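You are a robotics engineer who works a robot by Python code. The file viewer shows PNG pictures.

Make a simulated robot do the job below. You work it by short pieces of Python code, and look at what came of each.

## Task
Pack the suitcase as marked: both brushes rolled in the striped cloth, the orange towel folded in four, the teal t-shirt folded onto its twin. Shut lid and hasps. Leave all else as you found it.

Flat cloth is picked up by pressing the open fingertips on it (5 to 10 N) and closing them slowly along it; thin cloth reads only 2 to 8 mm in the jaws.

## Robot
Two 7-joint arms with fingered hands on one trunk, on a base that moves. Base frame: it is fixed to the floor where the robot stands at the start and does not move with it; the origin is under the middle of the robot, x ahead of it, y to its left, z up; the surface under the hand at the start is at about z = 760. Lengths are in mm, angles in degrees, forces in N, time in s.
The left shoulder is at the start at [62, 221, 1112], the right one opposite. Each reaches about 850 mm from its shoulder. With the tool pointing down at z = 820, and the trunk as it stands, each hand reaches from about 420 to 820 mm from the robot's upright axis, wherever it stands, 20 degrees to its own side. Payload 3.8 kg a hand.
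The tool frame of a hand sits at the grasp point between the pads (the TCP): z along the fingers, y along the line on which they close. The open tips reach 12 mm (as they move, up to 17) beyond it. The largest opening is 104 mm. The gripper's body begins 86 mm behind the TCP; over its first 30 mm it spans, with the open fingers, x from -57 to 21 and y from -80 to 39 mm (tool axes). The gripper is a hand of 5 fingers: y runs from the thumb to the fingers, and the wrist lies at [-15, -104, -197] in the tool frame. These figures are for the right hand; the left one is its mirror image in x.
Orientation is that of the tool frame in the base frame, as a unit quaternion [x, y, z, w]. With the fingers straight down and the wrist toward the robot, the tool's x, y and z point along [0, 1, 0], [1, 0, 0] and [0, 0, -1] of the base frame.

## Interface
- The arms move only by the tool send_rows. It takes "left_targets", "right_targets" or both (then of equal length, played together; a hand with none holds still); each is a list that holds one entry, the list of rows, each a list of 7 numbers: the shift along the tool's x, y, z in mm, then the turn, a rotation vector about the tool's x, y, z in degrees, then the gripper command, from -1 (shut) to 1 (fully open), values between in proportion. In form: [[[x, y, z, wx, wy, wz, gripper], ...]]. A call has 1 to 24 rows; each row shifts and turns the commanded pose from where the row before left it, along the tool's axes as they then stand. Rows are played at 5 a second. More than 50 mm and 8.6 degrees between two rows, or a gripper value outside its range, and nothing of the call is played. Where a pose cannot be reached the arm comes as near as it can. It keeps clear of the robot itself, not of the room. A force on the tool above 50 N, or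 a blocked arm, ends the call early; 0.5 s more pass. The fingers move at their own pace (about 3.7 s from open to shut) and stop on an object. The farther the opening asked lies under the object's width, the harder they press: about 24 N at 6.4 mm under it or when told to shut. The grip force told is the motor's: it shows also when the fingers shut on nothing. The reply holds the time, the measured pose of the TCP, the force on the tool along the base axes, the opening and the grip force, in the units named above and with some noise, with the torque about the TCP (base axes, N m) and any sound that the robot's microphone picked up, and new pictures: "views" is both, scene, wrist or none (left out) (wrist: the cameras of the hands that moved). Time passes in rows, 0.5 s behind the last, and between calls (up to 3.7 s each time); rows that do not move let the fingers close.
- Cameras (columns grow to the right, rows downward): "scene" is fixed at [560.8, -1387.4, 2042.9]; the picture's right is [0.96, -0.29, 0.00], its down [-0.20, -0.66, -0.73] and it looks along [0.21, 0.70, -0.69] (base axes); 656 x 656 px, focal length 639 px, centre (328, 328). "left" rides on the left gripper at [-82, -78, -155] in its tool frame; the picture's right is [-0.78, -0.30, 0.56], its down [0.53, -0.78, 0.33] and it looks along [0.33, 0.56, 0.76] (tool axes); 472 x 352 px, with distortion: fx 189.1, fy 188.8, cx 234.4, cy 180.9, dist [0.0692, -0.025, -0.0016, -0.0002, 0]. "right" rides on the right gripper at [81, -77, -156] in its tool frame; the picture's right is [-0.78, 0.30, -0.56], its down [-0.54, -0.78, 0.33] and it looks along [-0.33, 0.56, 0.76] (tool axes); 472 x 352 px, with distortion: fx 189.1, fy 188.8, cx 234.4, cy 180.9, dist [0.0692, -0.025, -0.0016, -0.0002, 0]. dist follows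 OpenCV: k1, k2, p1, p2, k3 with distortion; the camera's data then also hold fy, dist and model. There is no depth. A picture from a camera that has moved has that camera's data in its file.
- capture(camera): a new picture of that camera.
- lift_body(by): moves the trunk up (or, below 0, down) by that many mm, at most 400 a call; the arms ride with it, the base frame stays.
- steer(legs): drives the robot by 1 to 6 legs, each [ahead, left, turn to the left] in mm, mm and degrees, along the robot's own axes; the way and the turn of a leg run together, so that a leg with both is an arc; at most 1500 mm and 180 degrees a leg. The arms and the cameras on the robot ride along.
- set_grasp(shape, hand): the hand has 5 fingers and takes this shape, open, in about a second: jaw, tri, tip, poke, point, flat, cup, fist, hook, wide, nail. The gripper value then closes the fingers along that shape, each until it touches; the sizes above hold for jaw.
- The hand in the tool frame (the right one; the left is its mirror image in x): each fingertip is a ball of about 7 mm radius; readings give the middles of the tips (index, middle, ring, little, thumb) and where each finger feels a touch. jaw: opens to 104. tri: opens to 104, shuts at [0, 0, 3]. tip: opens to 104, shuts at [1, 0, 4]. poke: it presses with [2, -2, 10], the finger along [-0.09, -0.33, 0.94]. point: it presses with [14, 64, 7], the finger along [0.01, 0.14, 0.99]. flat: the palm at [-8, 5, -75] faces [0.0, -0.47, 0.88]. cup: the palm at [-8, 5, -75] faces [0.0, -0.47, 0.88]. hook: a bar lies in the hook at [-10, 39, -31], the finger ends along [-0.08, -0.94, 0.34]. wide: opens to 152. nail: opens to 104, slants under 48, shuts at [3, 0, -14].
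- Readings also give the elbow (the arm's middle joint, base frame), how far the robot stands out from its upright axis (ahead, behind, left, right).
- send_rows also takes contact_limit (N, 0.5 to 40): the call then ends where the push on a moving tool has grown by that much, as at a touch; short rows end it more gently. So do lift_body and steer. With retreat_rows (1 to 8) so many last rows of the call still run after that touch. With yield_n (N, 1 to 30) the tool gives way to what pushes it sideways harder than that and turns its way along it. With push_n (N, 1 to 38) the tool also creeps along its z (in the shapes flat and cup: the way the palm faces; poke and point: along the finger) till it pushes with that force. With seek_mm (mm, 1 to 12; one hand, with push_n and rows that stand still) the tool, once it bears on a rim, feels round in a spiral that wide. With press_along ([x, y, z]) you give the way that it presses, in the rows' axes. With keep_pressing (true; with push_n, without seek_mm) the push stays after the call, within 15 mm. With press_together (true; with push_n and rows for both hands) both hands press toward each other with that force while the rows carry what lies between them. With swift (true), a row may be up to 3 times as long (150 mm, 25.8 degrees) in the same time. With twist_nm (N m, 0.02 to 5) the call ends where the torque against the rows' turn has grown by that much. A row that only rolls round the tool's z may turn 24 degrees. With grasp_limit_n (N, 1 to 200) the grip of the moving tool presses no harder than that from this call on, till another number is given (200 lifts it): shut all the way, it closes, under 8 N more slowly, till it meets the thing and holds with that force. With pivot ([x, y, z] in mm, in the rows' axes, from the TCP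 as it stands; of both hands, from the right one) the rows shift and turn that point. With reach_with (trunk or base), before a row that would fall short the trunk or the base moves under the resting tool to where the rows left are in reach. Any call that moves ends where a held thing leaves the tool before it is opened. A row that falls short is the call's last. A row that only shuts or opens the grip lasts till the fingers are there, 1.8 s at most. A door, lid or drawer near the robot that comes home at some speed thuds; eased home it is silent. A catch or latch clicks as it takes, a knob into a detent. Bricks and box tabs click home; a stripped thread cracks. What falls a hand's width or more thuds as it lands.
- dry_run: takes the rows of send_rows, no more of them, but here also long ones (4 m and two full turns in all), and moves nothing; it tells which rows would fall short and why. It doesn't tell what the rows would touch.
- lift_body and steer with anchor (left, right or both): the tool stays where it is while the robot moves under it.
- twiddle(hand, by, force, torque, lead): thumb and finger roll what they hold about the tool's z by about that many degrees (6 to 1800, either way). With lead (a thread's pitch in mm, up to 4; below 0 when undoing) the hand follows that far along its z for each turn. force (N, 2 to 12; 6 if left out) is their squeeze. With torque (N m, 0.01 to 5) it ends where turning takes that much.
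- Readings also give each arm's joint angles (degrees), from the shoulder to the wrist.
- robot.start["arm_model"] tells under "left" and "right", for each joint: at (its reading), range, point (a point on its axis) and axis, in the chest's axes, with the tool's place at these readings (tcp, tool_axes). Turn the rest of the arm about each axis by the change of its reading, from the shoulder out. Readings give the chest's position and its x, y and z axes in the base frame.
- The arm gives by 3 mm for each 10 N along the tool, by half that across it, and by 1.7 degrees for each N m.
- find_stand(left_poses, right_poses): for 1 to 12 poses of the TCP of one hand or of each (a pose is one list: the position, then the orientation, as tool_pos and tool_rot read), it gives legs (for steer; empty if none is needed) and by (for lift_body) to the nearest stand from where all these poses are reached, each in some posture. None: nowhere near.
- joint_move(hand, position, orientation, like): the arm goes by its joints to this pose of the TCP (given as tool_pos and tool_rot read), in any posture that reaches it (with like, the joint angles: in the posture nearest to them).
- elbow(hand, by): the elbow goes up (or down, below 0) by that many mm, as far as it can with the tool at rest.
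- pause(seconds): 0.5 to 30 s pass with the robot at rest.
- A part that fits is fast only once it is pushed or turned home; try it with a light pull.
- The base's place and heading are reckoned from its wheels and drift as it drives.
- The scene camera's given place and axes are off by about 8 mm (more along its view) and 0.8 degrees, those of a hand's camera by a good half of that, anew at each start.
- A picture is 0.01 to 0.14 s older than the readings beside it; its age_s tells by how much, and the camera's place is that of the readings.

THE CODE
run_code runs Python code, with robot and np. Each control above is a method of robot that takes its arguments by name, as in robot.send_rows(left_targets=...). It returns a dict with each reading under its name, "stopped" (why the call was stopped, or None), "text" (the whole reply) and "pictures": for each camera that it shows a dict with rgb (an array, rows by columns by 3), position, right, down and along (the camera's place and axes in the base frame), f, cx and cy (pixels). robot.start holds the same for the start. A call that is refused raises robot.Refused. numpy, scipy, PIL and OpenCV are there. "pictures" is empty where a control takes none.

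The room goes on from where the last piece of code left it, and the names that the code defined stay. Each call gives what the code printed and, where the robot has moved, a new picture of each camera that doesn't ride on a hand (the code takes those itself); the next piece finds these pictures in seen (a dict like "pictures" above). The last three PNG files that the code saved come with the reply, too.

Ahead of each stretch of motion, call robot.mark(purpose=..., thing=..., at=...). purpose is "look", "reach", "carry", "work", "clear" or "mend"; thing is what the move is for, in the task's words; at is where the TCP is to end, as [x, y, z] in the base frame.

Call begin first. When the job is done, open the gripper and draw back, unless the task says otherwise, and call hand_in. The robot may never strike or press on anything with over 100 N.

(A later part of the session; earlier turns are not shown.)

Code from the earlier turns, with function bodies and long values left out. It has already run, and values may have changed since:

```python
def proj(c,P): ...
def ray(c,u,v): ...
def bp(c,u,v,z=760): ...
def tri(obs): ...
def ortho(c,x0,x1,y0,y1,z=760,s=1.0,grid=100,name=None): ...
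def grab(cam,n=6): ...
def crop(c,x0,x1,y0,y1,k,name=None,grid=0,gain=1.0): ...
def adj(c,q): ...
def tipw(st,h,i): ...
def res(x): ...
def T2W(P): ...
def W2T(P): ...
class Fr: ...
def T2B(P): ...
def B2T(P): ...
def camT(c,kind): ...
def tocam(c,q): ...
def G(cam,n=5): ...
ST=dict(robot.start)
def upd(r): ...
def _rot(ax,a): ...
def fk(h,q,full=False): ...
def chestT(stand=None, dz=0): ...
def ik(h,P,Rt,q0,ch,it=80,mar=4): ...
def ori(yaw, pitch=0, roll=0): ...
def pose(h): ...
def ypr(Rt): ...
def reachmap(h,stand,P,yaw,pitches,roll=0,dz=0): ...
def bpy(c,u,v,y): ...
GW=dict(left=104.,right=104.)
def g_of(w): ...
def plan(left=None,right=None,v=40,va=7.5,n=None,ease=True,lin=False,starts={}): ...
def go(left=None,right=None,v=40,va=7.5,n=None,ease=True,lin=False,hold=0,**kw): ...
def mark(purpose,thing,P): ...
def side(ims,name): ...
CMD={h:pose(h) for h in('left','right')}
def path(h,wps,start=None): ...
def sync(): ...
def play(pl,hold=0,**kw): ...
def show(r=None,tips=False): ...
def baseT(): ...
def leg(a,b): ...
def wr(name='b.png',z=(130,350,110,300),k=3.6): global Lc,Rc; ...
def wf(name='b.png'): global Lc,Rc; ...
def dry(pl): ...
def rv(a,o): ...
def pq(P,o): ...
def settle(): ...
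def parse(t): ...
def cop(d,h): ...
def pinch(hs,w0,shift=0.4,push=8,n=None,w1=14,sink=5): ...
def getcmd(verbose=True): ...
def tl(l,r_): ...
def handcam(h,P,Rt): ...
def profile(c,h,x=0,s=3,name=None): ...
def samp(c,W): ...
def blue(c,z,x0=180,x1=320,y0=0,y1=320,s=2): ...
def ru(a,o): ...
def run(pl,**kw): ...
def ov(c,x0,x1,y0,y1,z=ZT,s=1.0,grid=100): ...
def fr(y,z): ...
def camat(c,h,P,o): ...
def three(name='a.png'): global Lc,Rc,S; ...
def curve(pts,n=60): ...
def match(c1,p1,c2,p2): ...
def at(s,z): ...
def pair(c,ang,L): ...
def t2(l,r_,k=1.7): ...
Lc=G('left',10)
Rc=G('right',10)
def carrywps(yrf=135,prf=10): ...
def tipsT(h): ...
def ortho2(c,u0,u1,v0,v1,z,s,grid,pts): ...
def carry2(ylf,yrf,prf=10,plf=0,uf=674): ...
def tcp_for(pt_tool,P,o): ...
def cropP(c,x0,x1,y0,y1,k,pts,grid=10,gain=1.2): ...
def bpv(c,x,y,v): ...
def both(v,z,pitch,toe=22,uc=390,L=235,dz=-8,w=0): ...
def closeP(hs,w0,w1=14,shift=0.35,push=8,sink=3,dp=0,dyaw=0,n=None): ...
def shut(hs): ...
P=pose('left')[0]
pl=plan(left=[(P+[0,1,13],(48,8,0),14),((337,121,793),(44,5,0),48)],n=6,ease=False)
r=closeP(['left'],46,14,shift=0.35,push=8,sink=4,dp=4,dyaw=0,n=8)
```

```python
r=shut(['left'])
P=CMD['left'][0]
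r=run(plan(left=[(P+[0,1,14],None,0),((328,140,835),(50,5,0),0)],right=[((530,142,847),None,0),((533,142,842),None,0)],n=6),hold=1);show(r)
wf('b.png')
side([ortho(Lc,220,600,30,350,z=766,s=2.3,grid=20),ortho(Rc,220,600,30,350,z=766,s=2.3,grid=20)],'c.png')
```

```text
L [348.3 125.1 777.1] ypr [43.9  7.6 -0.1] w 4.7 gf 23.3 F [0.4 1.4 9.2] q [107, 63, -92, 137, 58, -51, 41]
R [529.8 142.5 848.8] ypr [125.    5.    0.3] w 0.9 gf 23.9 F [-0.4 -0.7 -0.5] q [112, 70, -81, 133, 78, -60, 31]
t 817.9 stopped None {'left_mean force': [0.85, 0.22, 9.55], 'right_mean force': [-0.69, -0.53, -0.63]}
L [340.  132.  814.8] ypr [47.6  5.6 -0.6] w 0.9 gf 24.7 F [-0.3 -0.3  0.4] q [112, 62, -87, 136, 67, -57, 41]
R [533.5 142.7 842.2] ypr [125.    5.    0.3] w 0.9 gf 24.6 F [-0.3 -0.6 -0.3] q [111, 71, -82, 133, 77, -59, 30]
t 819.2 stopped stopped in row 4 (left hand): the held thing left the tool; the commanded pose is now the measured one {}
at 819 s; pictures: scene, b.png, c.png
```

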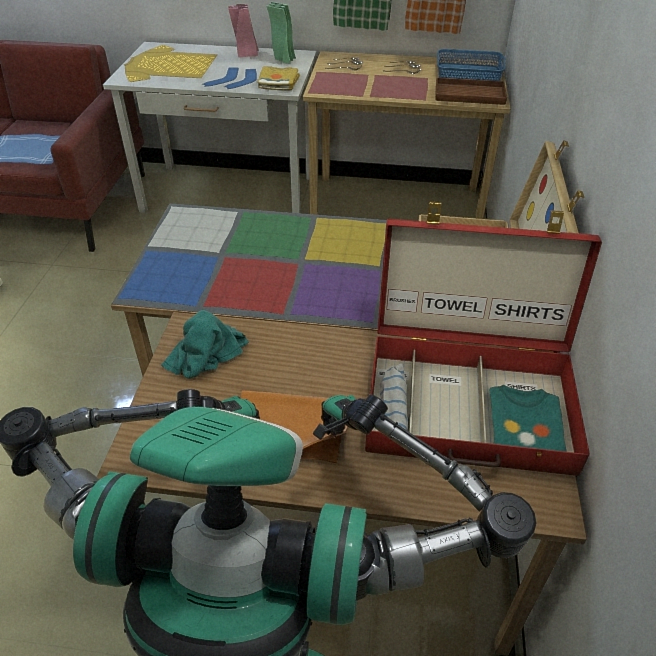

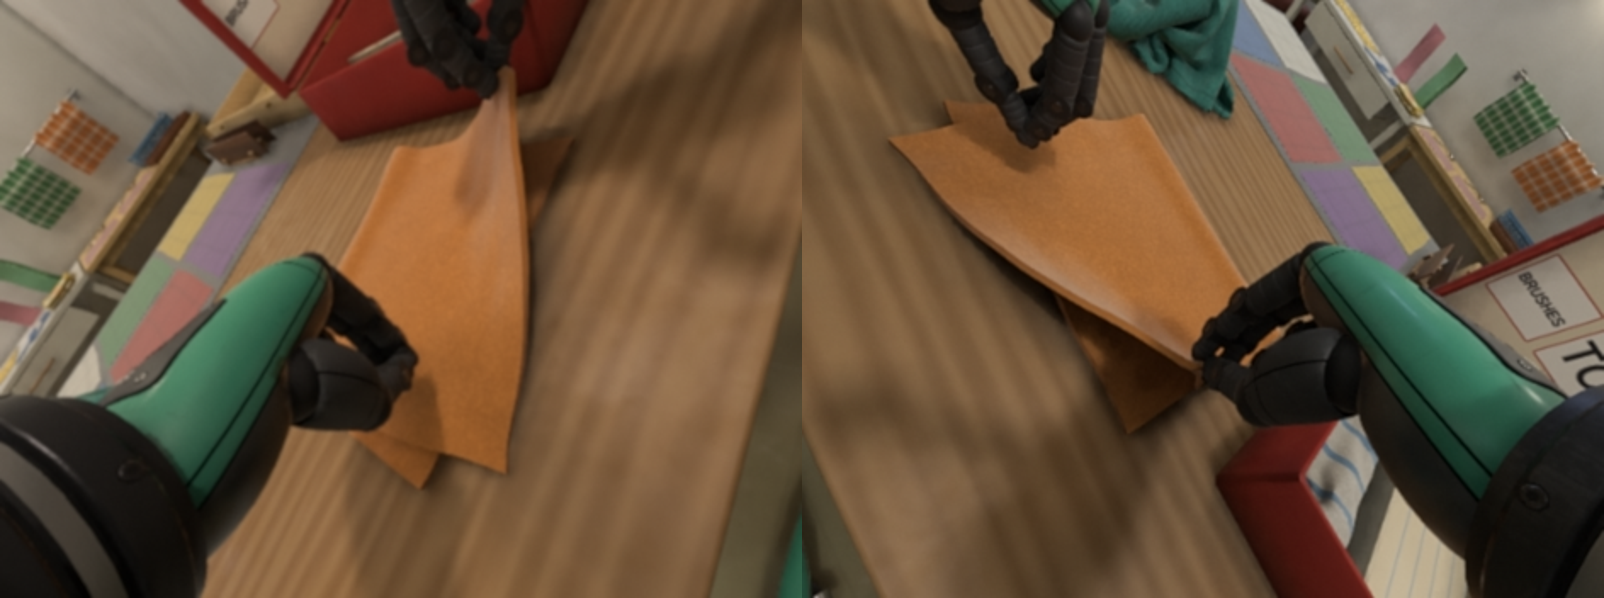

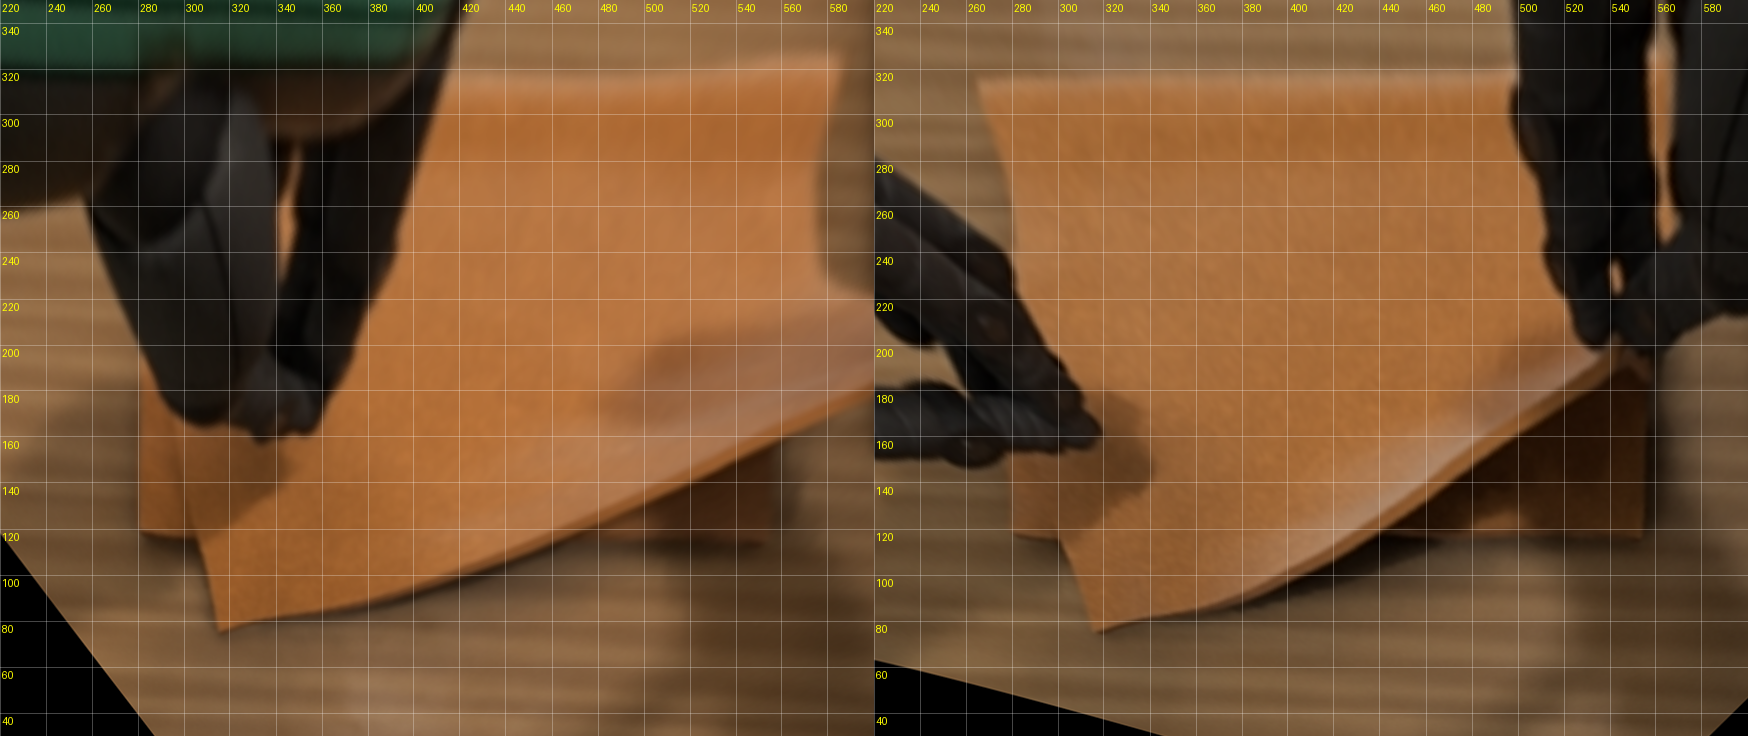

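```python
o=(72,12,0);thumbL=(0,-29,3)
Pt=tcp_for(thumbL,(424,84,777),o);print(Pt)
pl=plan(left=[((390,112,808),(62,9,0),36),(Pt,o,44)],right=[((531,150,858),(125,5),0),((528,158,874),(125,5),0)],n=8)
print(dry(pl))
r=run(pl,hold=1);show(r,tips=True)
wf('b.png')
side([ortho2(Lc,290,520,40,210,769,4,20,tipsT('left')),crop(Rc,50,270,60,260,3.6,gain=1.3)],'c.png')
```

```text
[432.6 110.4 786. ]
every row is in reach
L [433.3 109.5 786.3] ypr [72. 12. -0.] w 40.9 gf 0.1 F [-0.7 -0.4  0.7] q [107, 32, -92, 136, 36, -88, 89]
   tips [[-5.5, 28.3, 3.6], [12.0, 28.6, 4.5], [27.9, 29.2, 1.3], [42.9, 30.5, -12.2], [0.1, -29.4, 2.9]]
R [528.  157.8 874.6] ypr [124.9   5.    0.3] w 0.9 gf 23.9 F [-0.2 -0.7 -0.5] q [114, 67, -79, 129, 82, -63, 29]
   tips [[6.6, 6.1, 4.1], [-12.3, 10.1, 4.0], [-28.2, 2.0, 1.1], [-42.6, 4.5, -11.4], [-2.9, -1.1, -0.7]]
t 821.8 stopped None {}
at 822 s; pictures: scene, b.png, c.png
```

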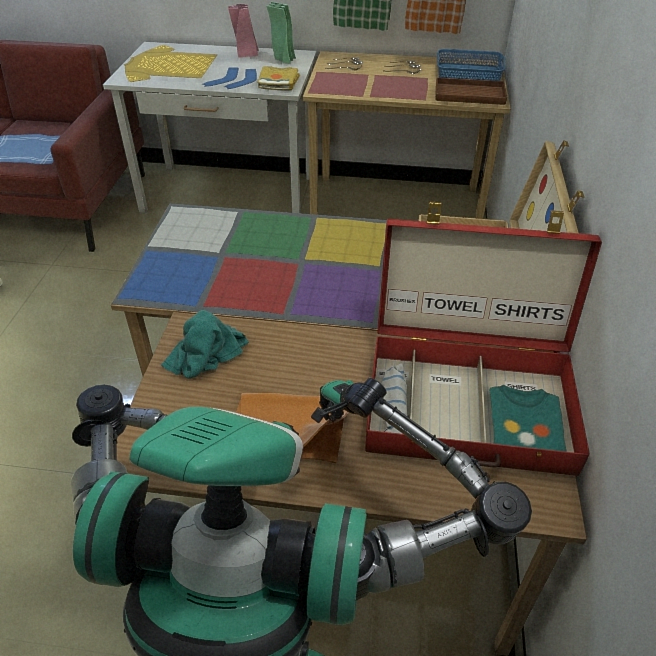

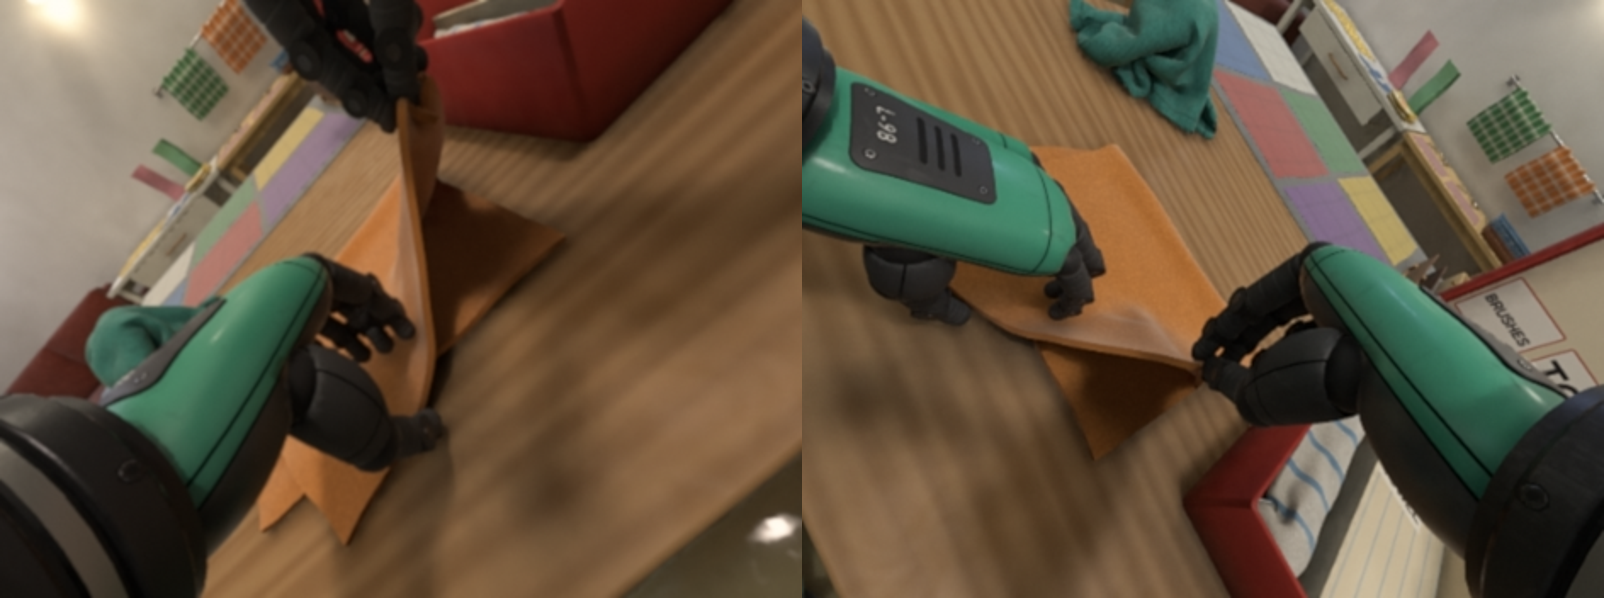

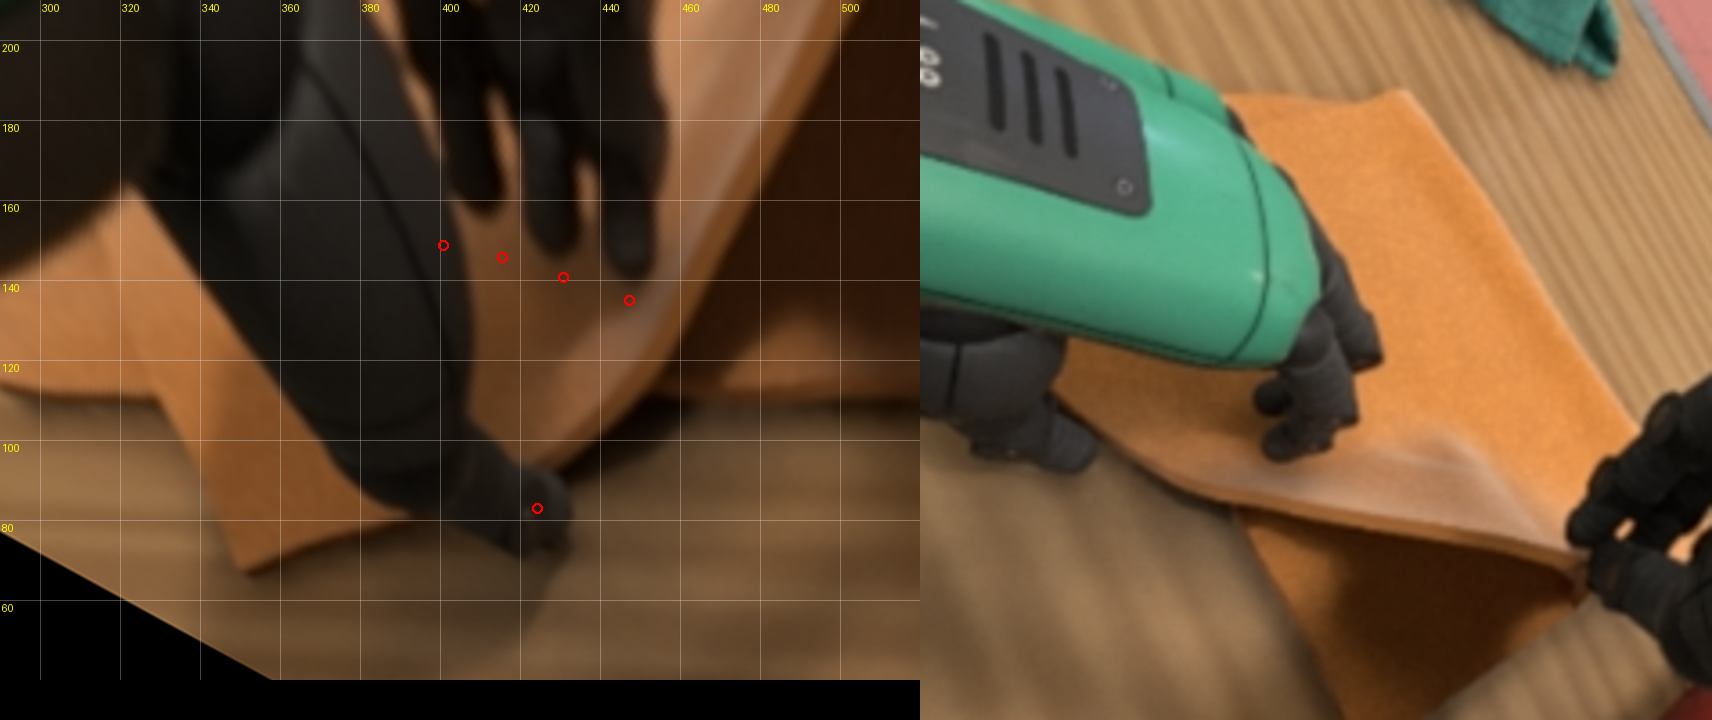

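```python
o=(36,3,0);thumbL=(0,-35,3)
Pt=tcp_for(thumbL,(358,81,778),o);print(Pt)
pl=plan(left=[((420,104,800),(62,9,0),50),(Pt+[6,0,16],(40,4,0),56),(Pt,o,56)],right=[((528,154,866),(125,5),0),((528,147,852),(125,5),0),((528,146,850),(125,5),0)],v=16)
print(dry(pl))
r=run(pl)
r=go(left=[(None,None,56)],n=5,push_n=8);print(pose('left')[0],cop(ST,'left'))
wf('b.png')
side([ortho2(Lc,290,520,40,210,769,4,20,tipsT('left')),crop(Rc,50,270,60,260,3.6,gain=1.3)],'c.png')
```

```text
[386.1 101.5 782.8]
every row is in reach
[387.2 101.4 778.1] (array([ 0.5, -0.4, -8.2]), array([ 4.9, -8.3]))
at 825 s; pictures: scene, b.png, c.png
```

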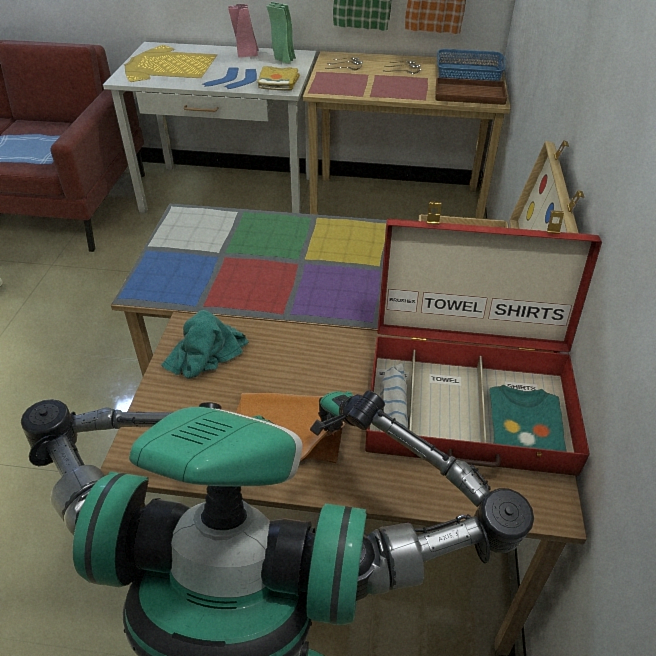

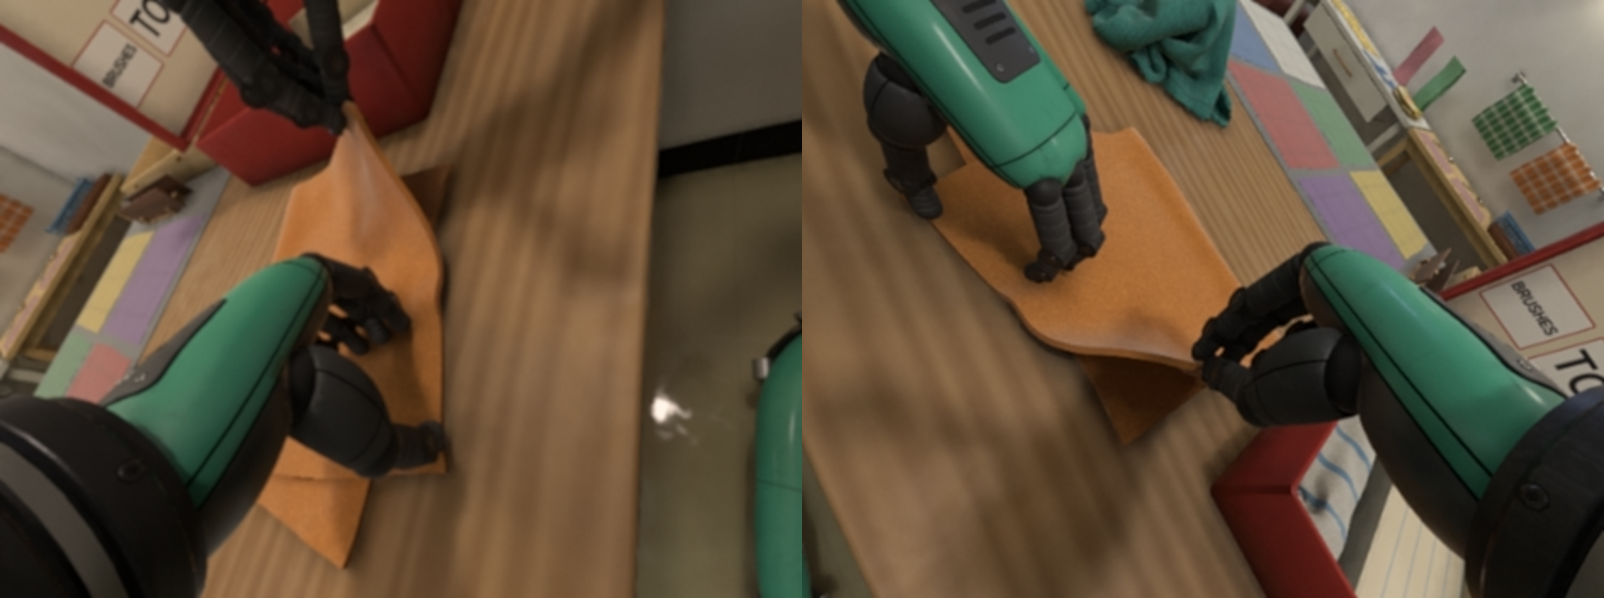

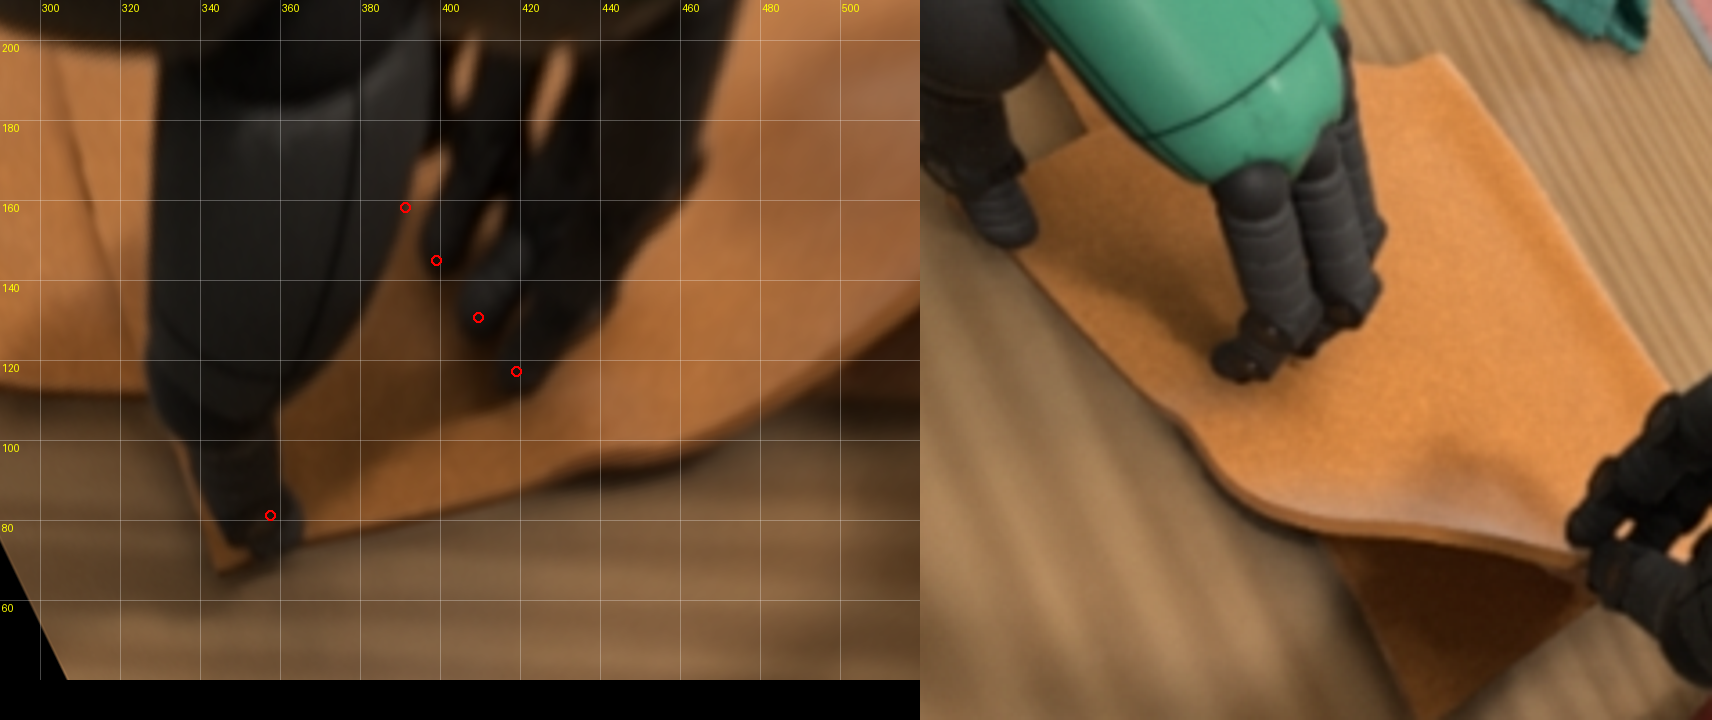

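```python
r=closeP(['left'],56,30,shift=-0.45,push=8,sink=1.5,dp=1.5,n=7)
wf('b.png');L1,R1=Lc,Rc
side([crop(Lc,190,310,160,280,6.2,gain=1.4),crop(Rc,30,230,60,260,3.7,gain=1.3)],'c.png')
```

```text
closing: None [(27.9, 776.0, (array([-0.6,  3.3, -6.8]), array([ 7.7, 19.9])))]
at 828 s; pictures: scene, b.png, c.png
```

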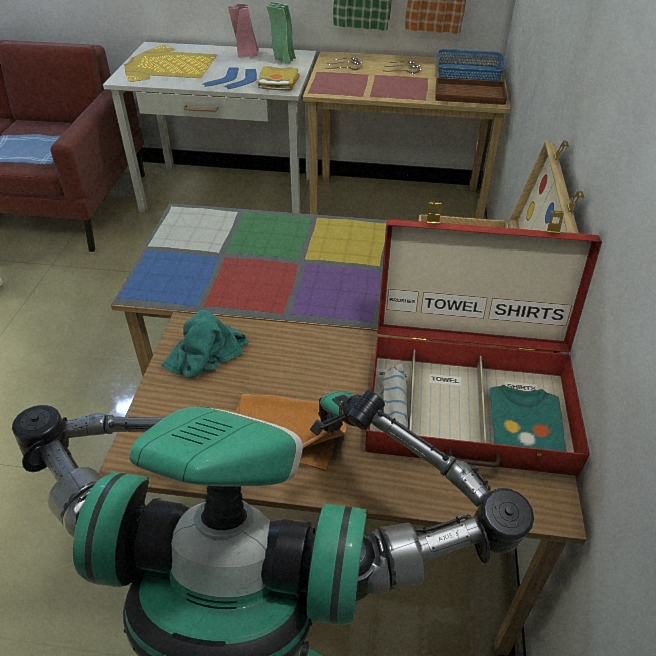

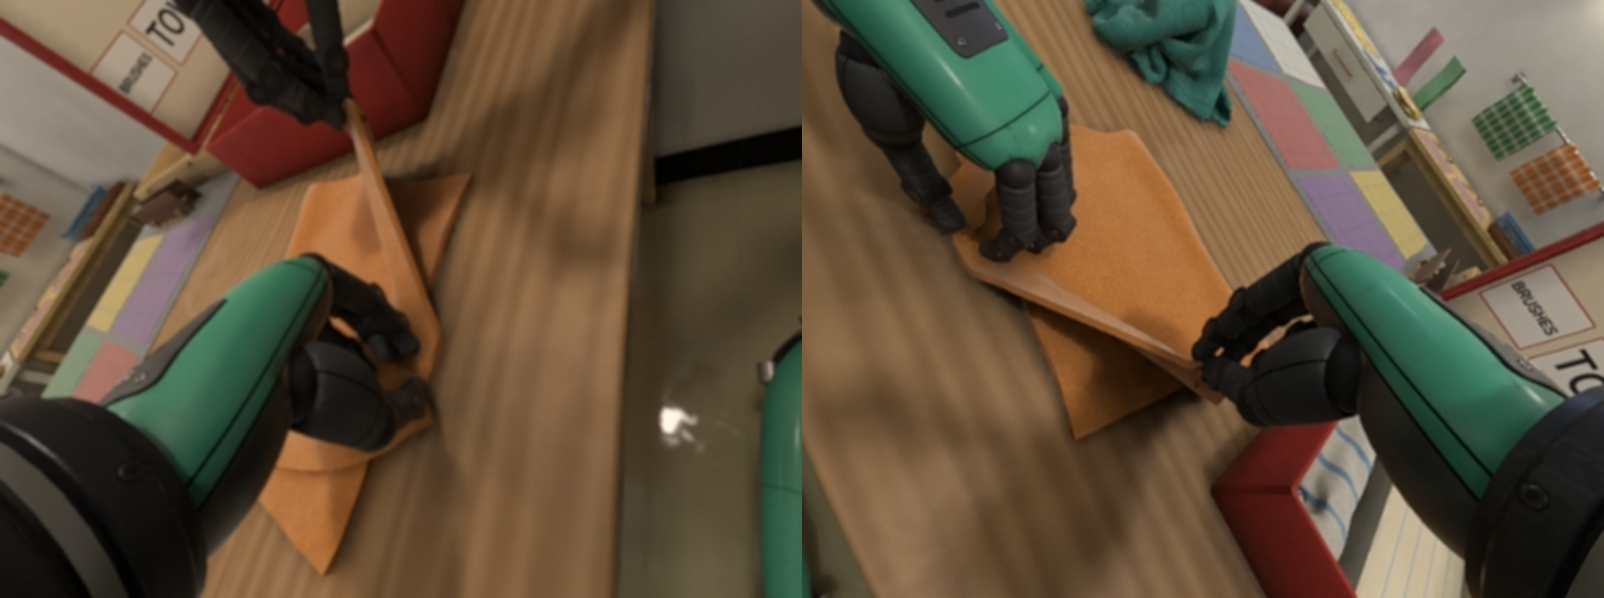

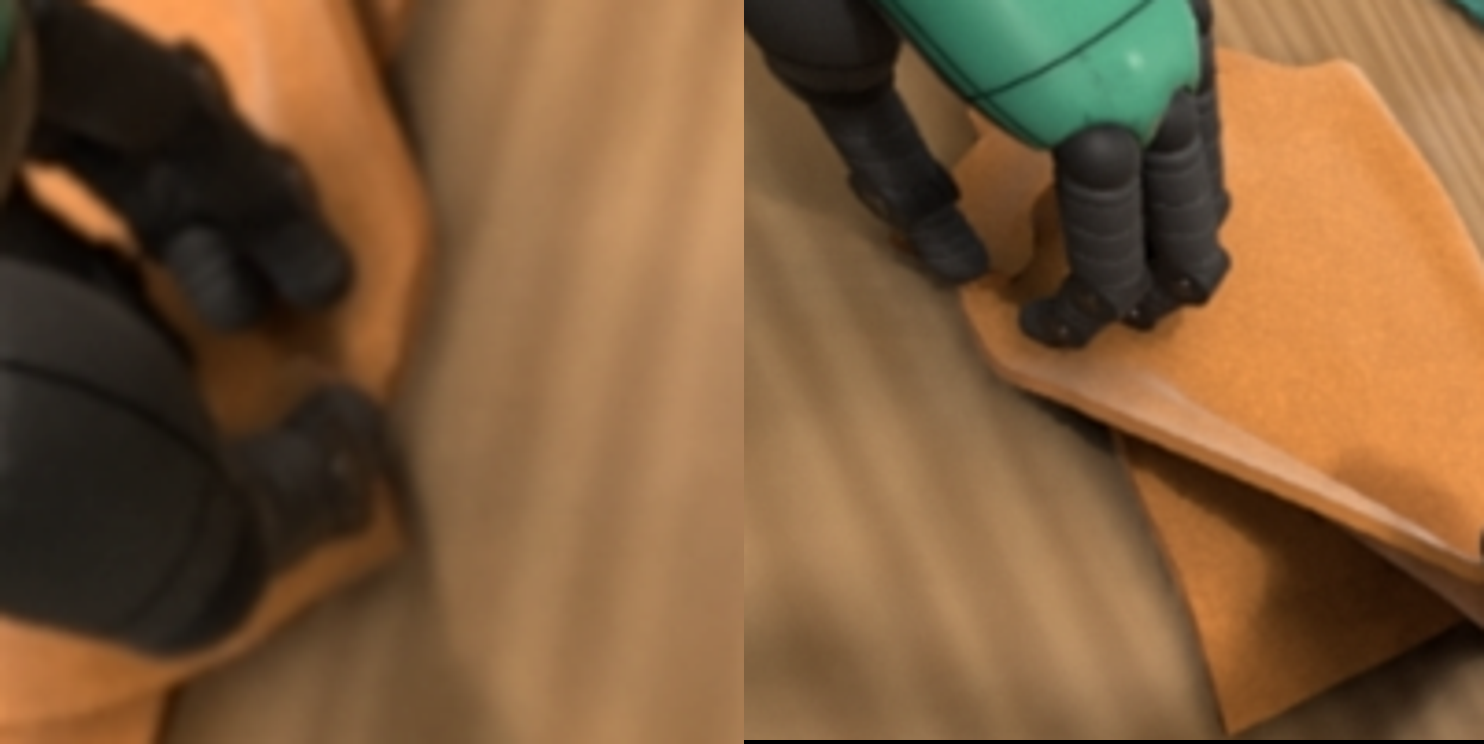

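```python
r=go(right=[(CMD['right'][0]+[-10,-4,-6],None,0)],n=2,ease=False)
P=CMD['left'][0]
r=go(left=[(P+[0,0,-0.5],(36,8,0),27),(P+[-1,-1,-3],(36,12,0),13)],n=5,ease=False,push_n=9);print(r['stopped'],cop(ST,'left'),ST['left_width'])
wf('b.png')
side([crop(Lc,190,310,160,280,6.2,gain=1.4),crop(Rc,30,230,60,260,3.7,gain=1.3)],'c.png')
```

```text
None (array([ 0.3,  2.5, -7.5]), array([10.4, 10.9])) 13.6
at 830 s; pictures: scene, b.png, c.png
```

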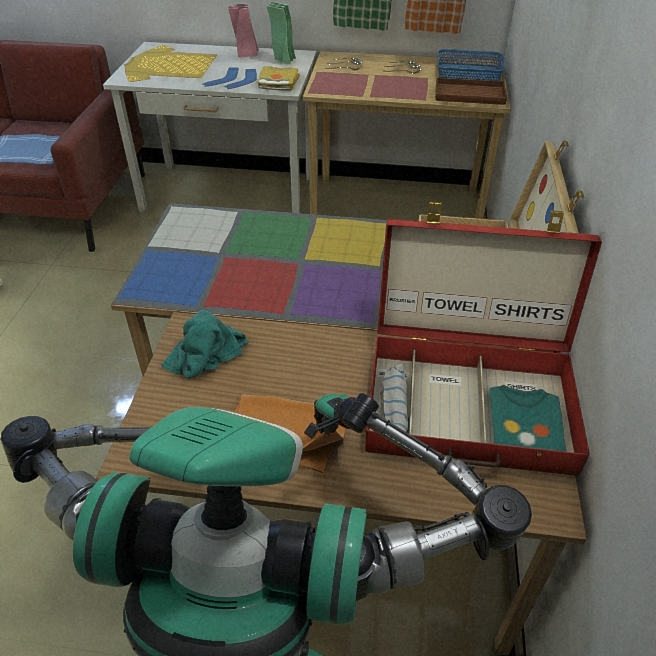

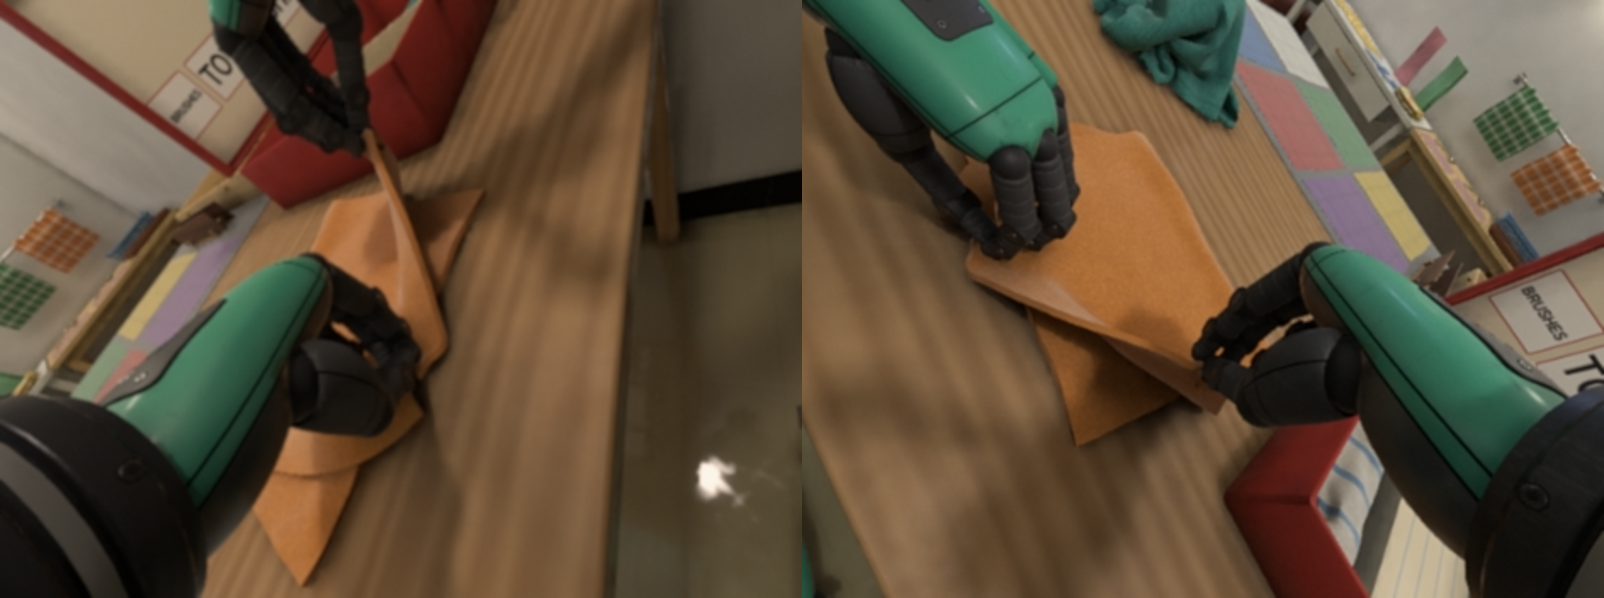

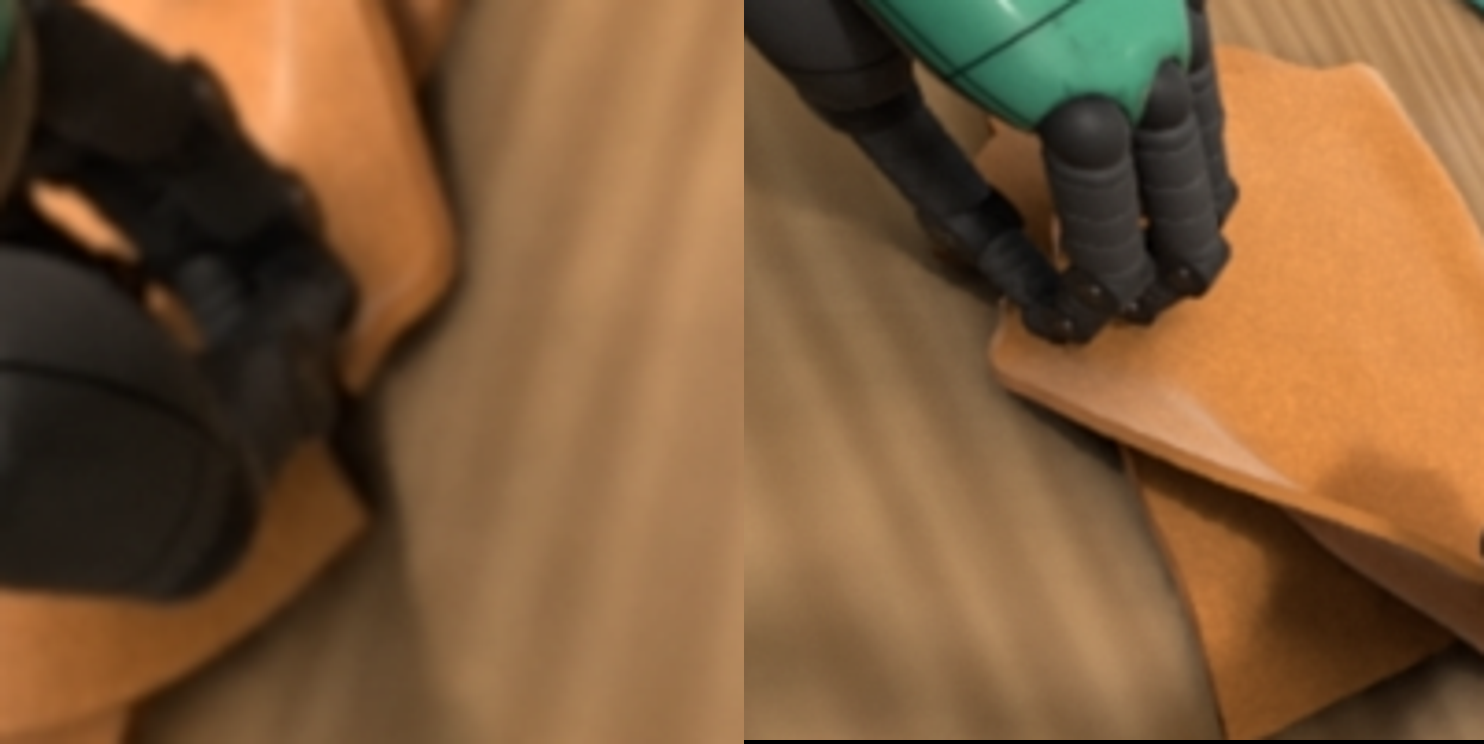

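```python
show(tips=True)
r=shut(['left']);show(tips=True)
wf('b.png')
side([crop(Lc,200,280,180,260,9.5,gain=1.8),crop(Rc,70,170,100,200,7.6,gain=1.6)],'c.png')
```

```text
L [376.6  93.6 775. ] ypr [35.9 12.1 -0.2] w 13.6 gf 14.4 F [0.5 0.8 7.9] q [102, 62, -90, 141, 54, -46, 39]
   tips [[-5.2, 10.5, 3.1], [11.6, 13.0, 1.5], [27.9, 12.6, 0.3], [43.3, 13.9, -12.4], [-0.9, 4.6, -4.5]]
R [517.6 141.2 845.5] ypr [124.9   4.9   0. ] w 0.9 gf 24.0 F [-0.3 -0.5 -0.1] q [111, 68, -80, 134, 75, -61, 33]
   tips [[6.6, 6.1, 4.1], [-12.3, 10.1, 4.0], [-28.2, 2.0, 1.1], [-42.6, 4.5, -11.4], [-2.9, -1.1, -0.7]]
L [377.1  93.7 775.7] ypr [35.8 12.1 -0.1] w 8.7 gf 24.0 F [1.1 0.8 9.1] q [103, 62, -90, 141, 54, -46, 39]
R [517.7 141.  845.3] ypr [124.9   4.9   0. ] w 0.9 gf 23.8 F [-0.2 -0.8 -0.3] q [111, 68, -80, 134, 75, -61, 33]
t 831.3 stopped None {'left_mean force': [1.21, 0.33, 8.45], 'right_mean force': [-0.55, -0.33, -0.26]}
L [377.1  93.7 775.7] ypr [35.8 12.1 -0.1] w 8.7 gf 24.0 F [1.1 0.8 9.1] q [103, 62, -90, 141, 54, -46, 39]
   tips [[-5.5, 11.1, 3.2], [10.6, 12.0, 2.7], [26.3, 8.8, 0.6], [42.9, 9.9, -11.8], [-0.9, 4.6, -4.5]]
R [517.7 141.  845.3] ypr [124.9   4.9   0. ] w 0.9 gf 23.8 F [-0.2 -0.8 -0.3] q [111, 68, -80, 134, 75, -61, 33]
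   tips [[6.6, 6.1, 4.1], [-12.3, 10.1, 4.0], [-28.2, 2.0, 1.1], [-42.6, 4.5, -11.4], [-2.9, -1.1, -0.7]]
at 831 s; pictures: scene, b.png, c.png
```

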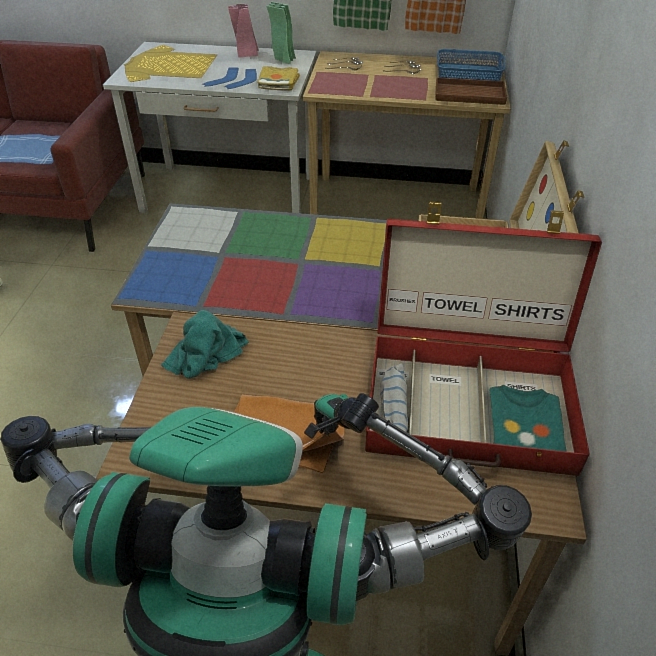

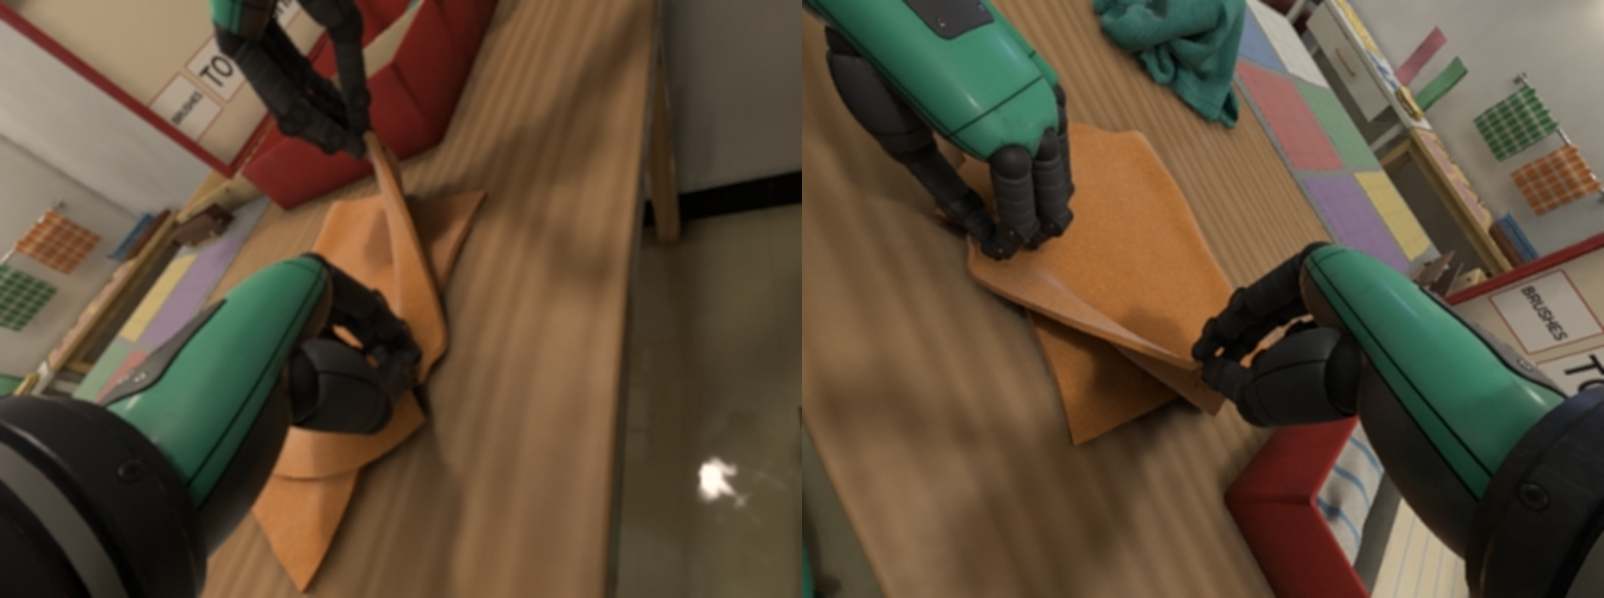

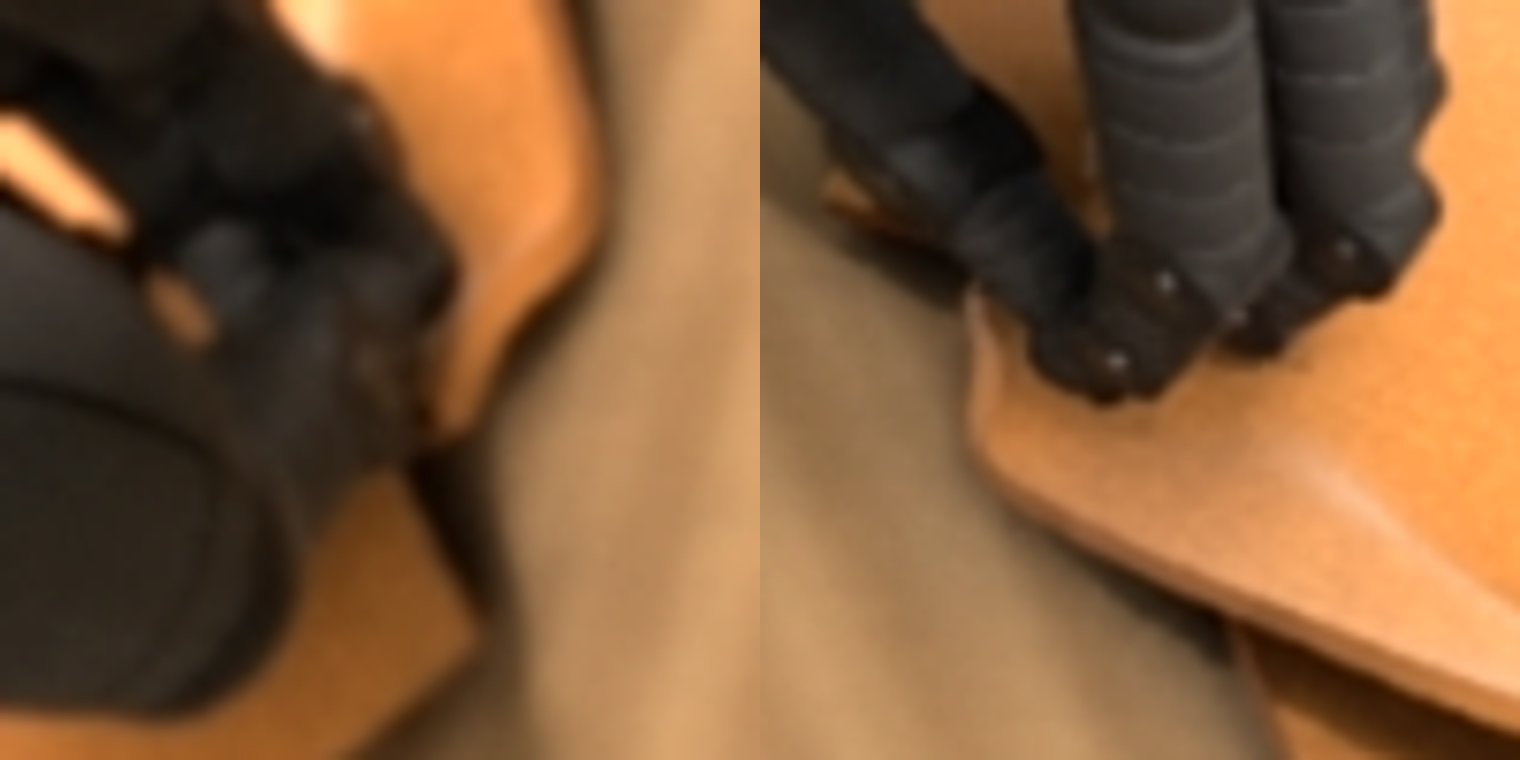

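```python
print([j['range'] for j in robot.start['arm_model']['left']['joints']] if 'joints' in robot.start['arm_model']['left'] else robot.start['arm_model']['left'])
side([ortho(Lc,220,600,20,350,z=766,s=2.3,grid=20),ortho(Rc,220,600,20,350,z=766,s=2.3,grid=20)],'c.png')
```

```text
{'at': [85.18, 29.16, -66.21, 110.12, 46.22, -97.62, 68.04], 'range': [[-66.0, 170.0], [-23.0, 147.0], [-147.0, 147.0], [2.0, 144.0], [-164.0, 164.0], [-115.0, 115.0], [-172.0, 172.0]], 'point': [[39.7, 152.2, 0.2], [39.7, 221.2, 0.2], [115.9, 263.9, -6.2], [307.9, 339.8, -10.4], [352.7, 248.9, 29.9], [386.0, 44.2, 111.9], [426.7, 43.9, 74.8]], 'axis': [[0.0, -1.0, 0.0001], [0.0838, 0.0001, 0.9965], [-0.8702, -0.4873, 0.0732], [0.1192, -0.3523, -0.9282], [-0.1497, 0.9179, -0.3676], [-0.6261, -0.3757, -0.6832], [-0.7387, 0.0051, 0.6741]], 'slides': [False, False, False, False, False, False, False], 'tcp': [525.0, 28.0, -62.7], 'tool_axes': [[0.0025, 1.0, -0.0048], [0.9829, -0.0016, 0.1843], [0.1843, -0.0052, -0.9829]]}
at 831 s; pictures: c.png
```

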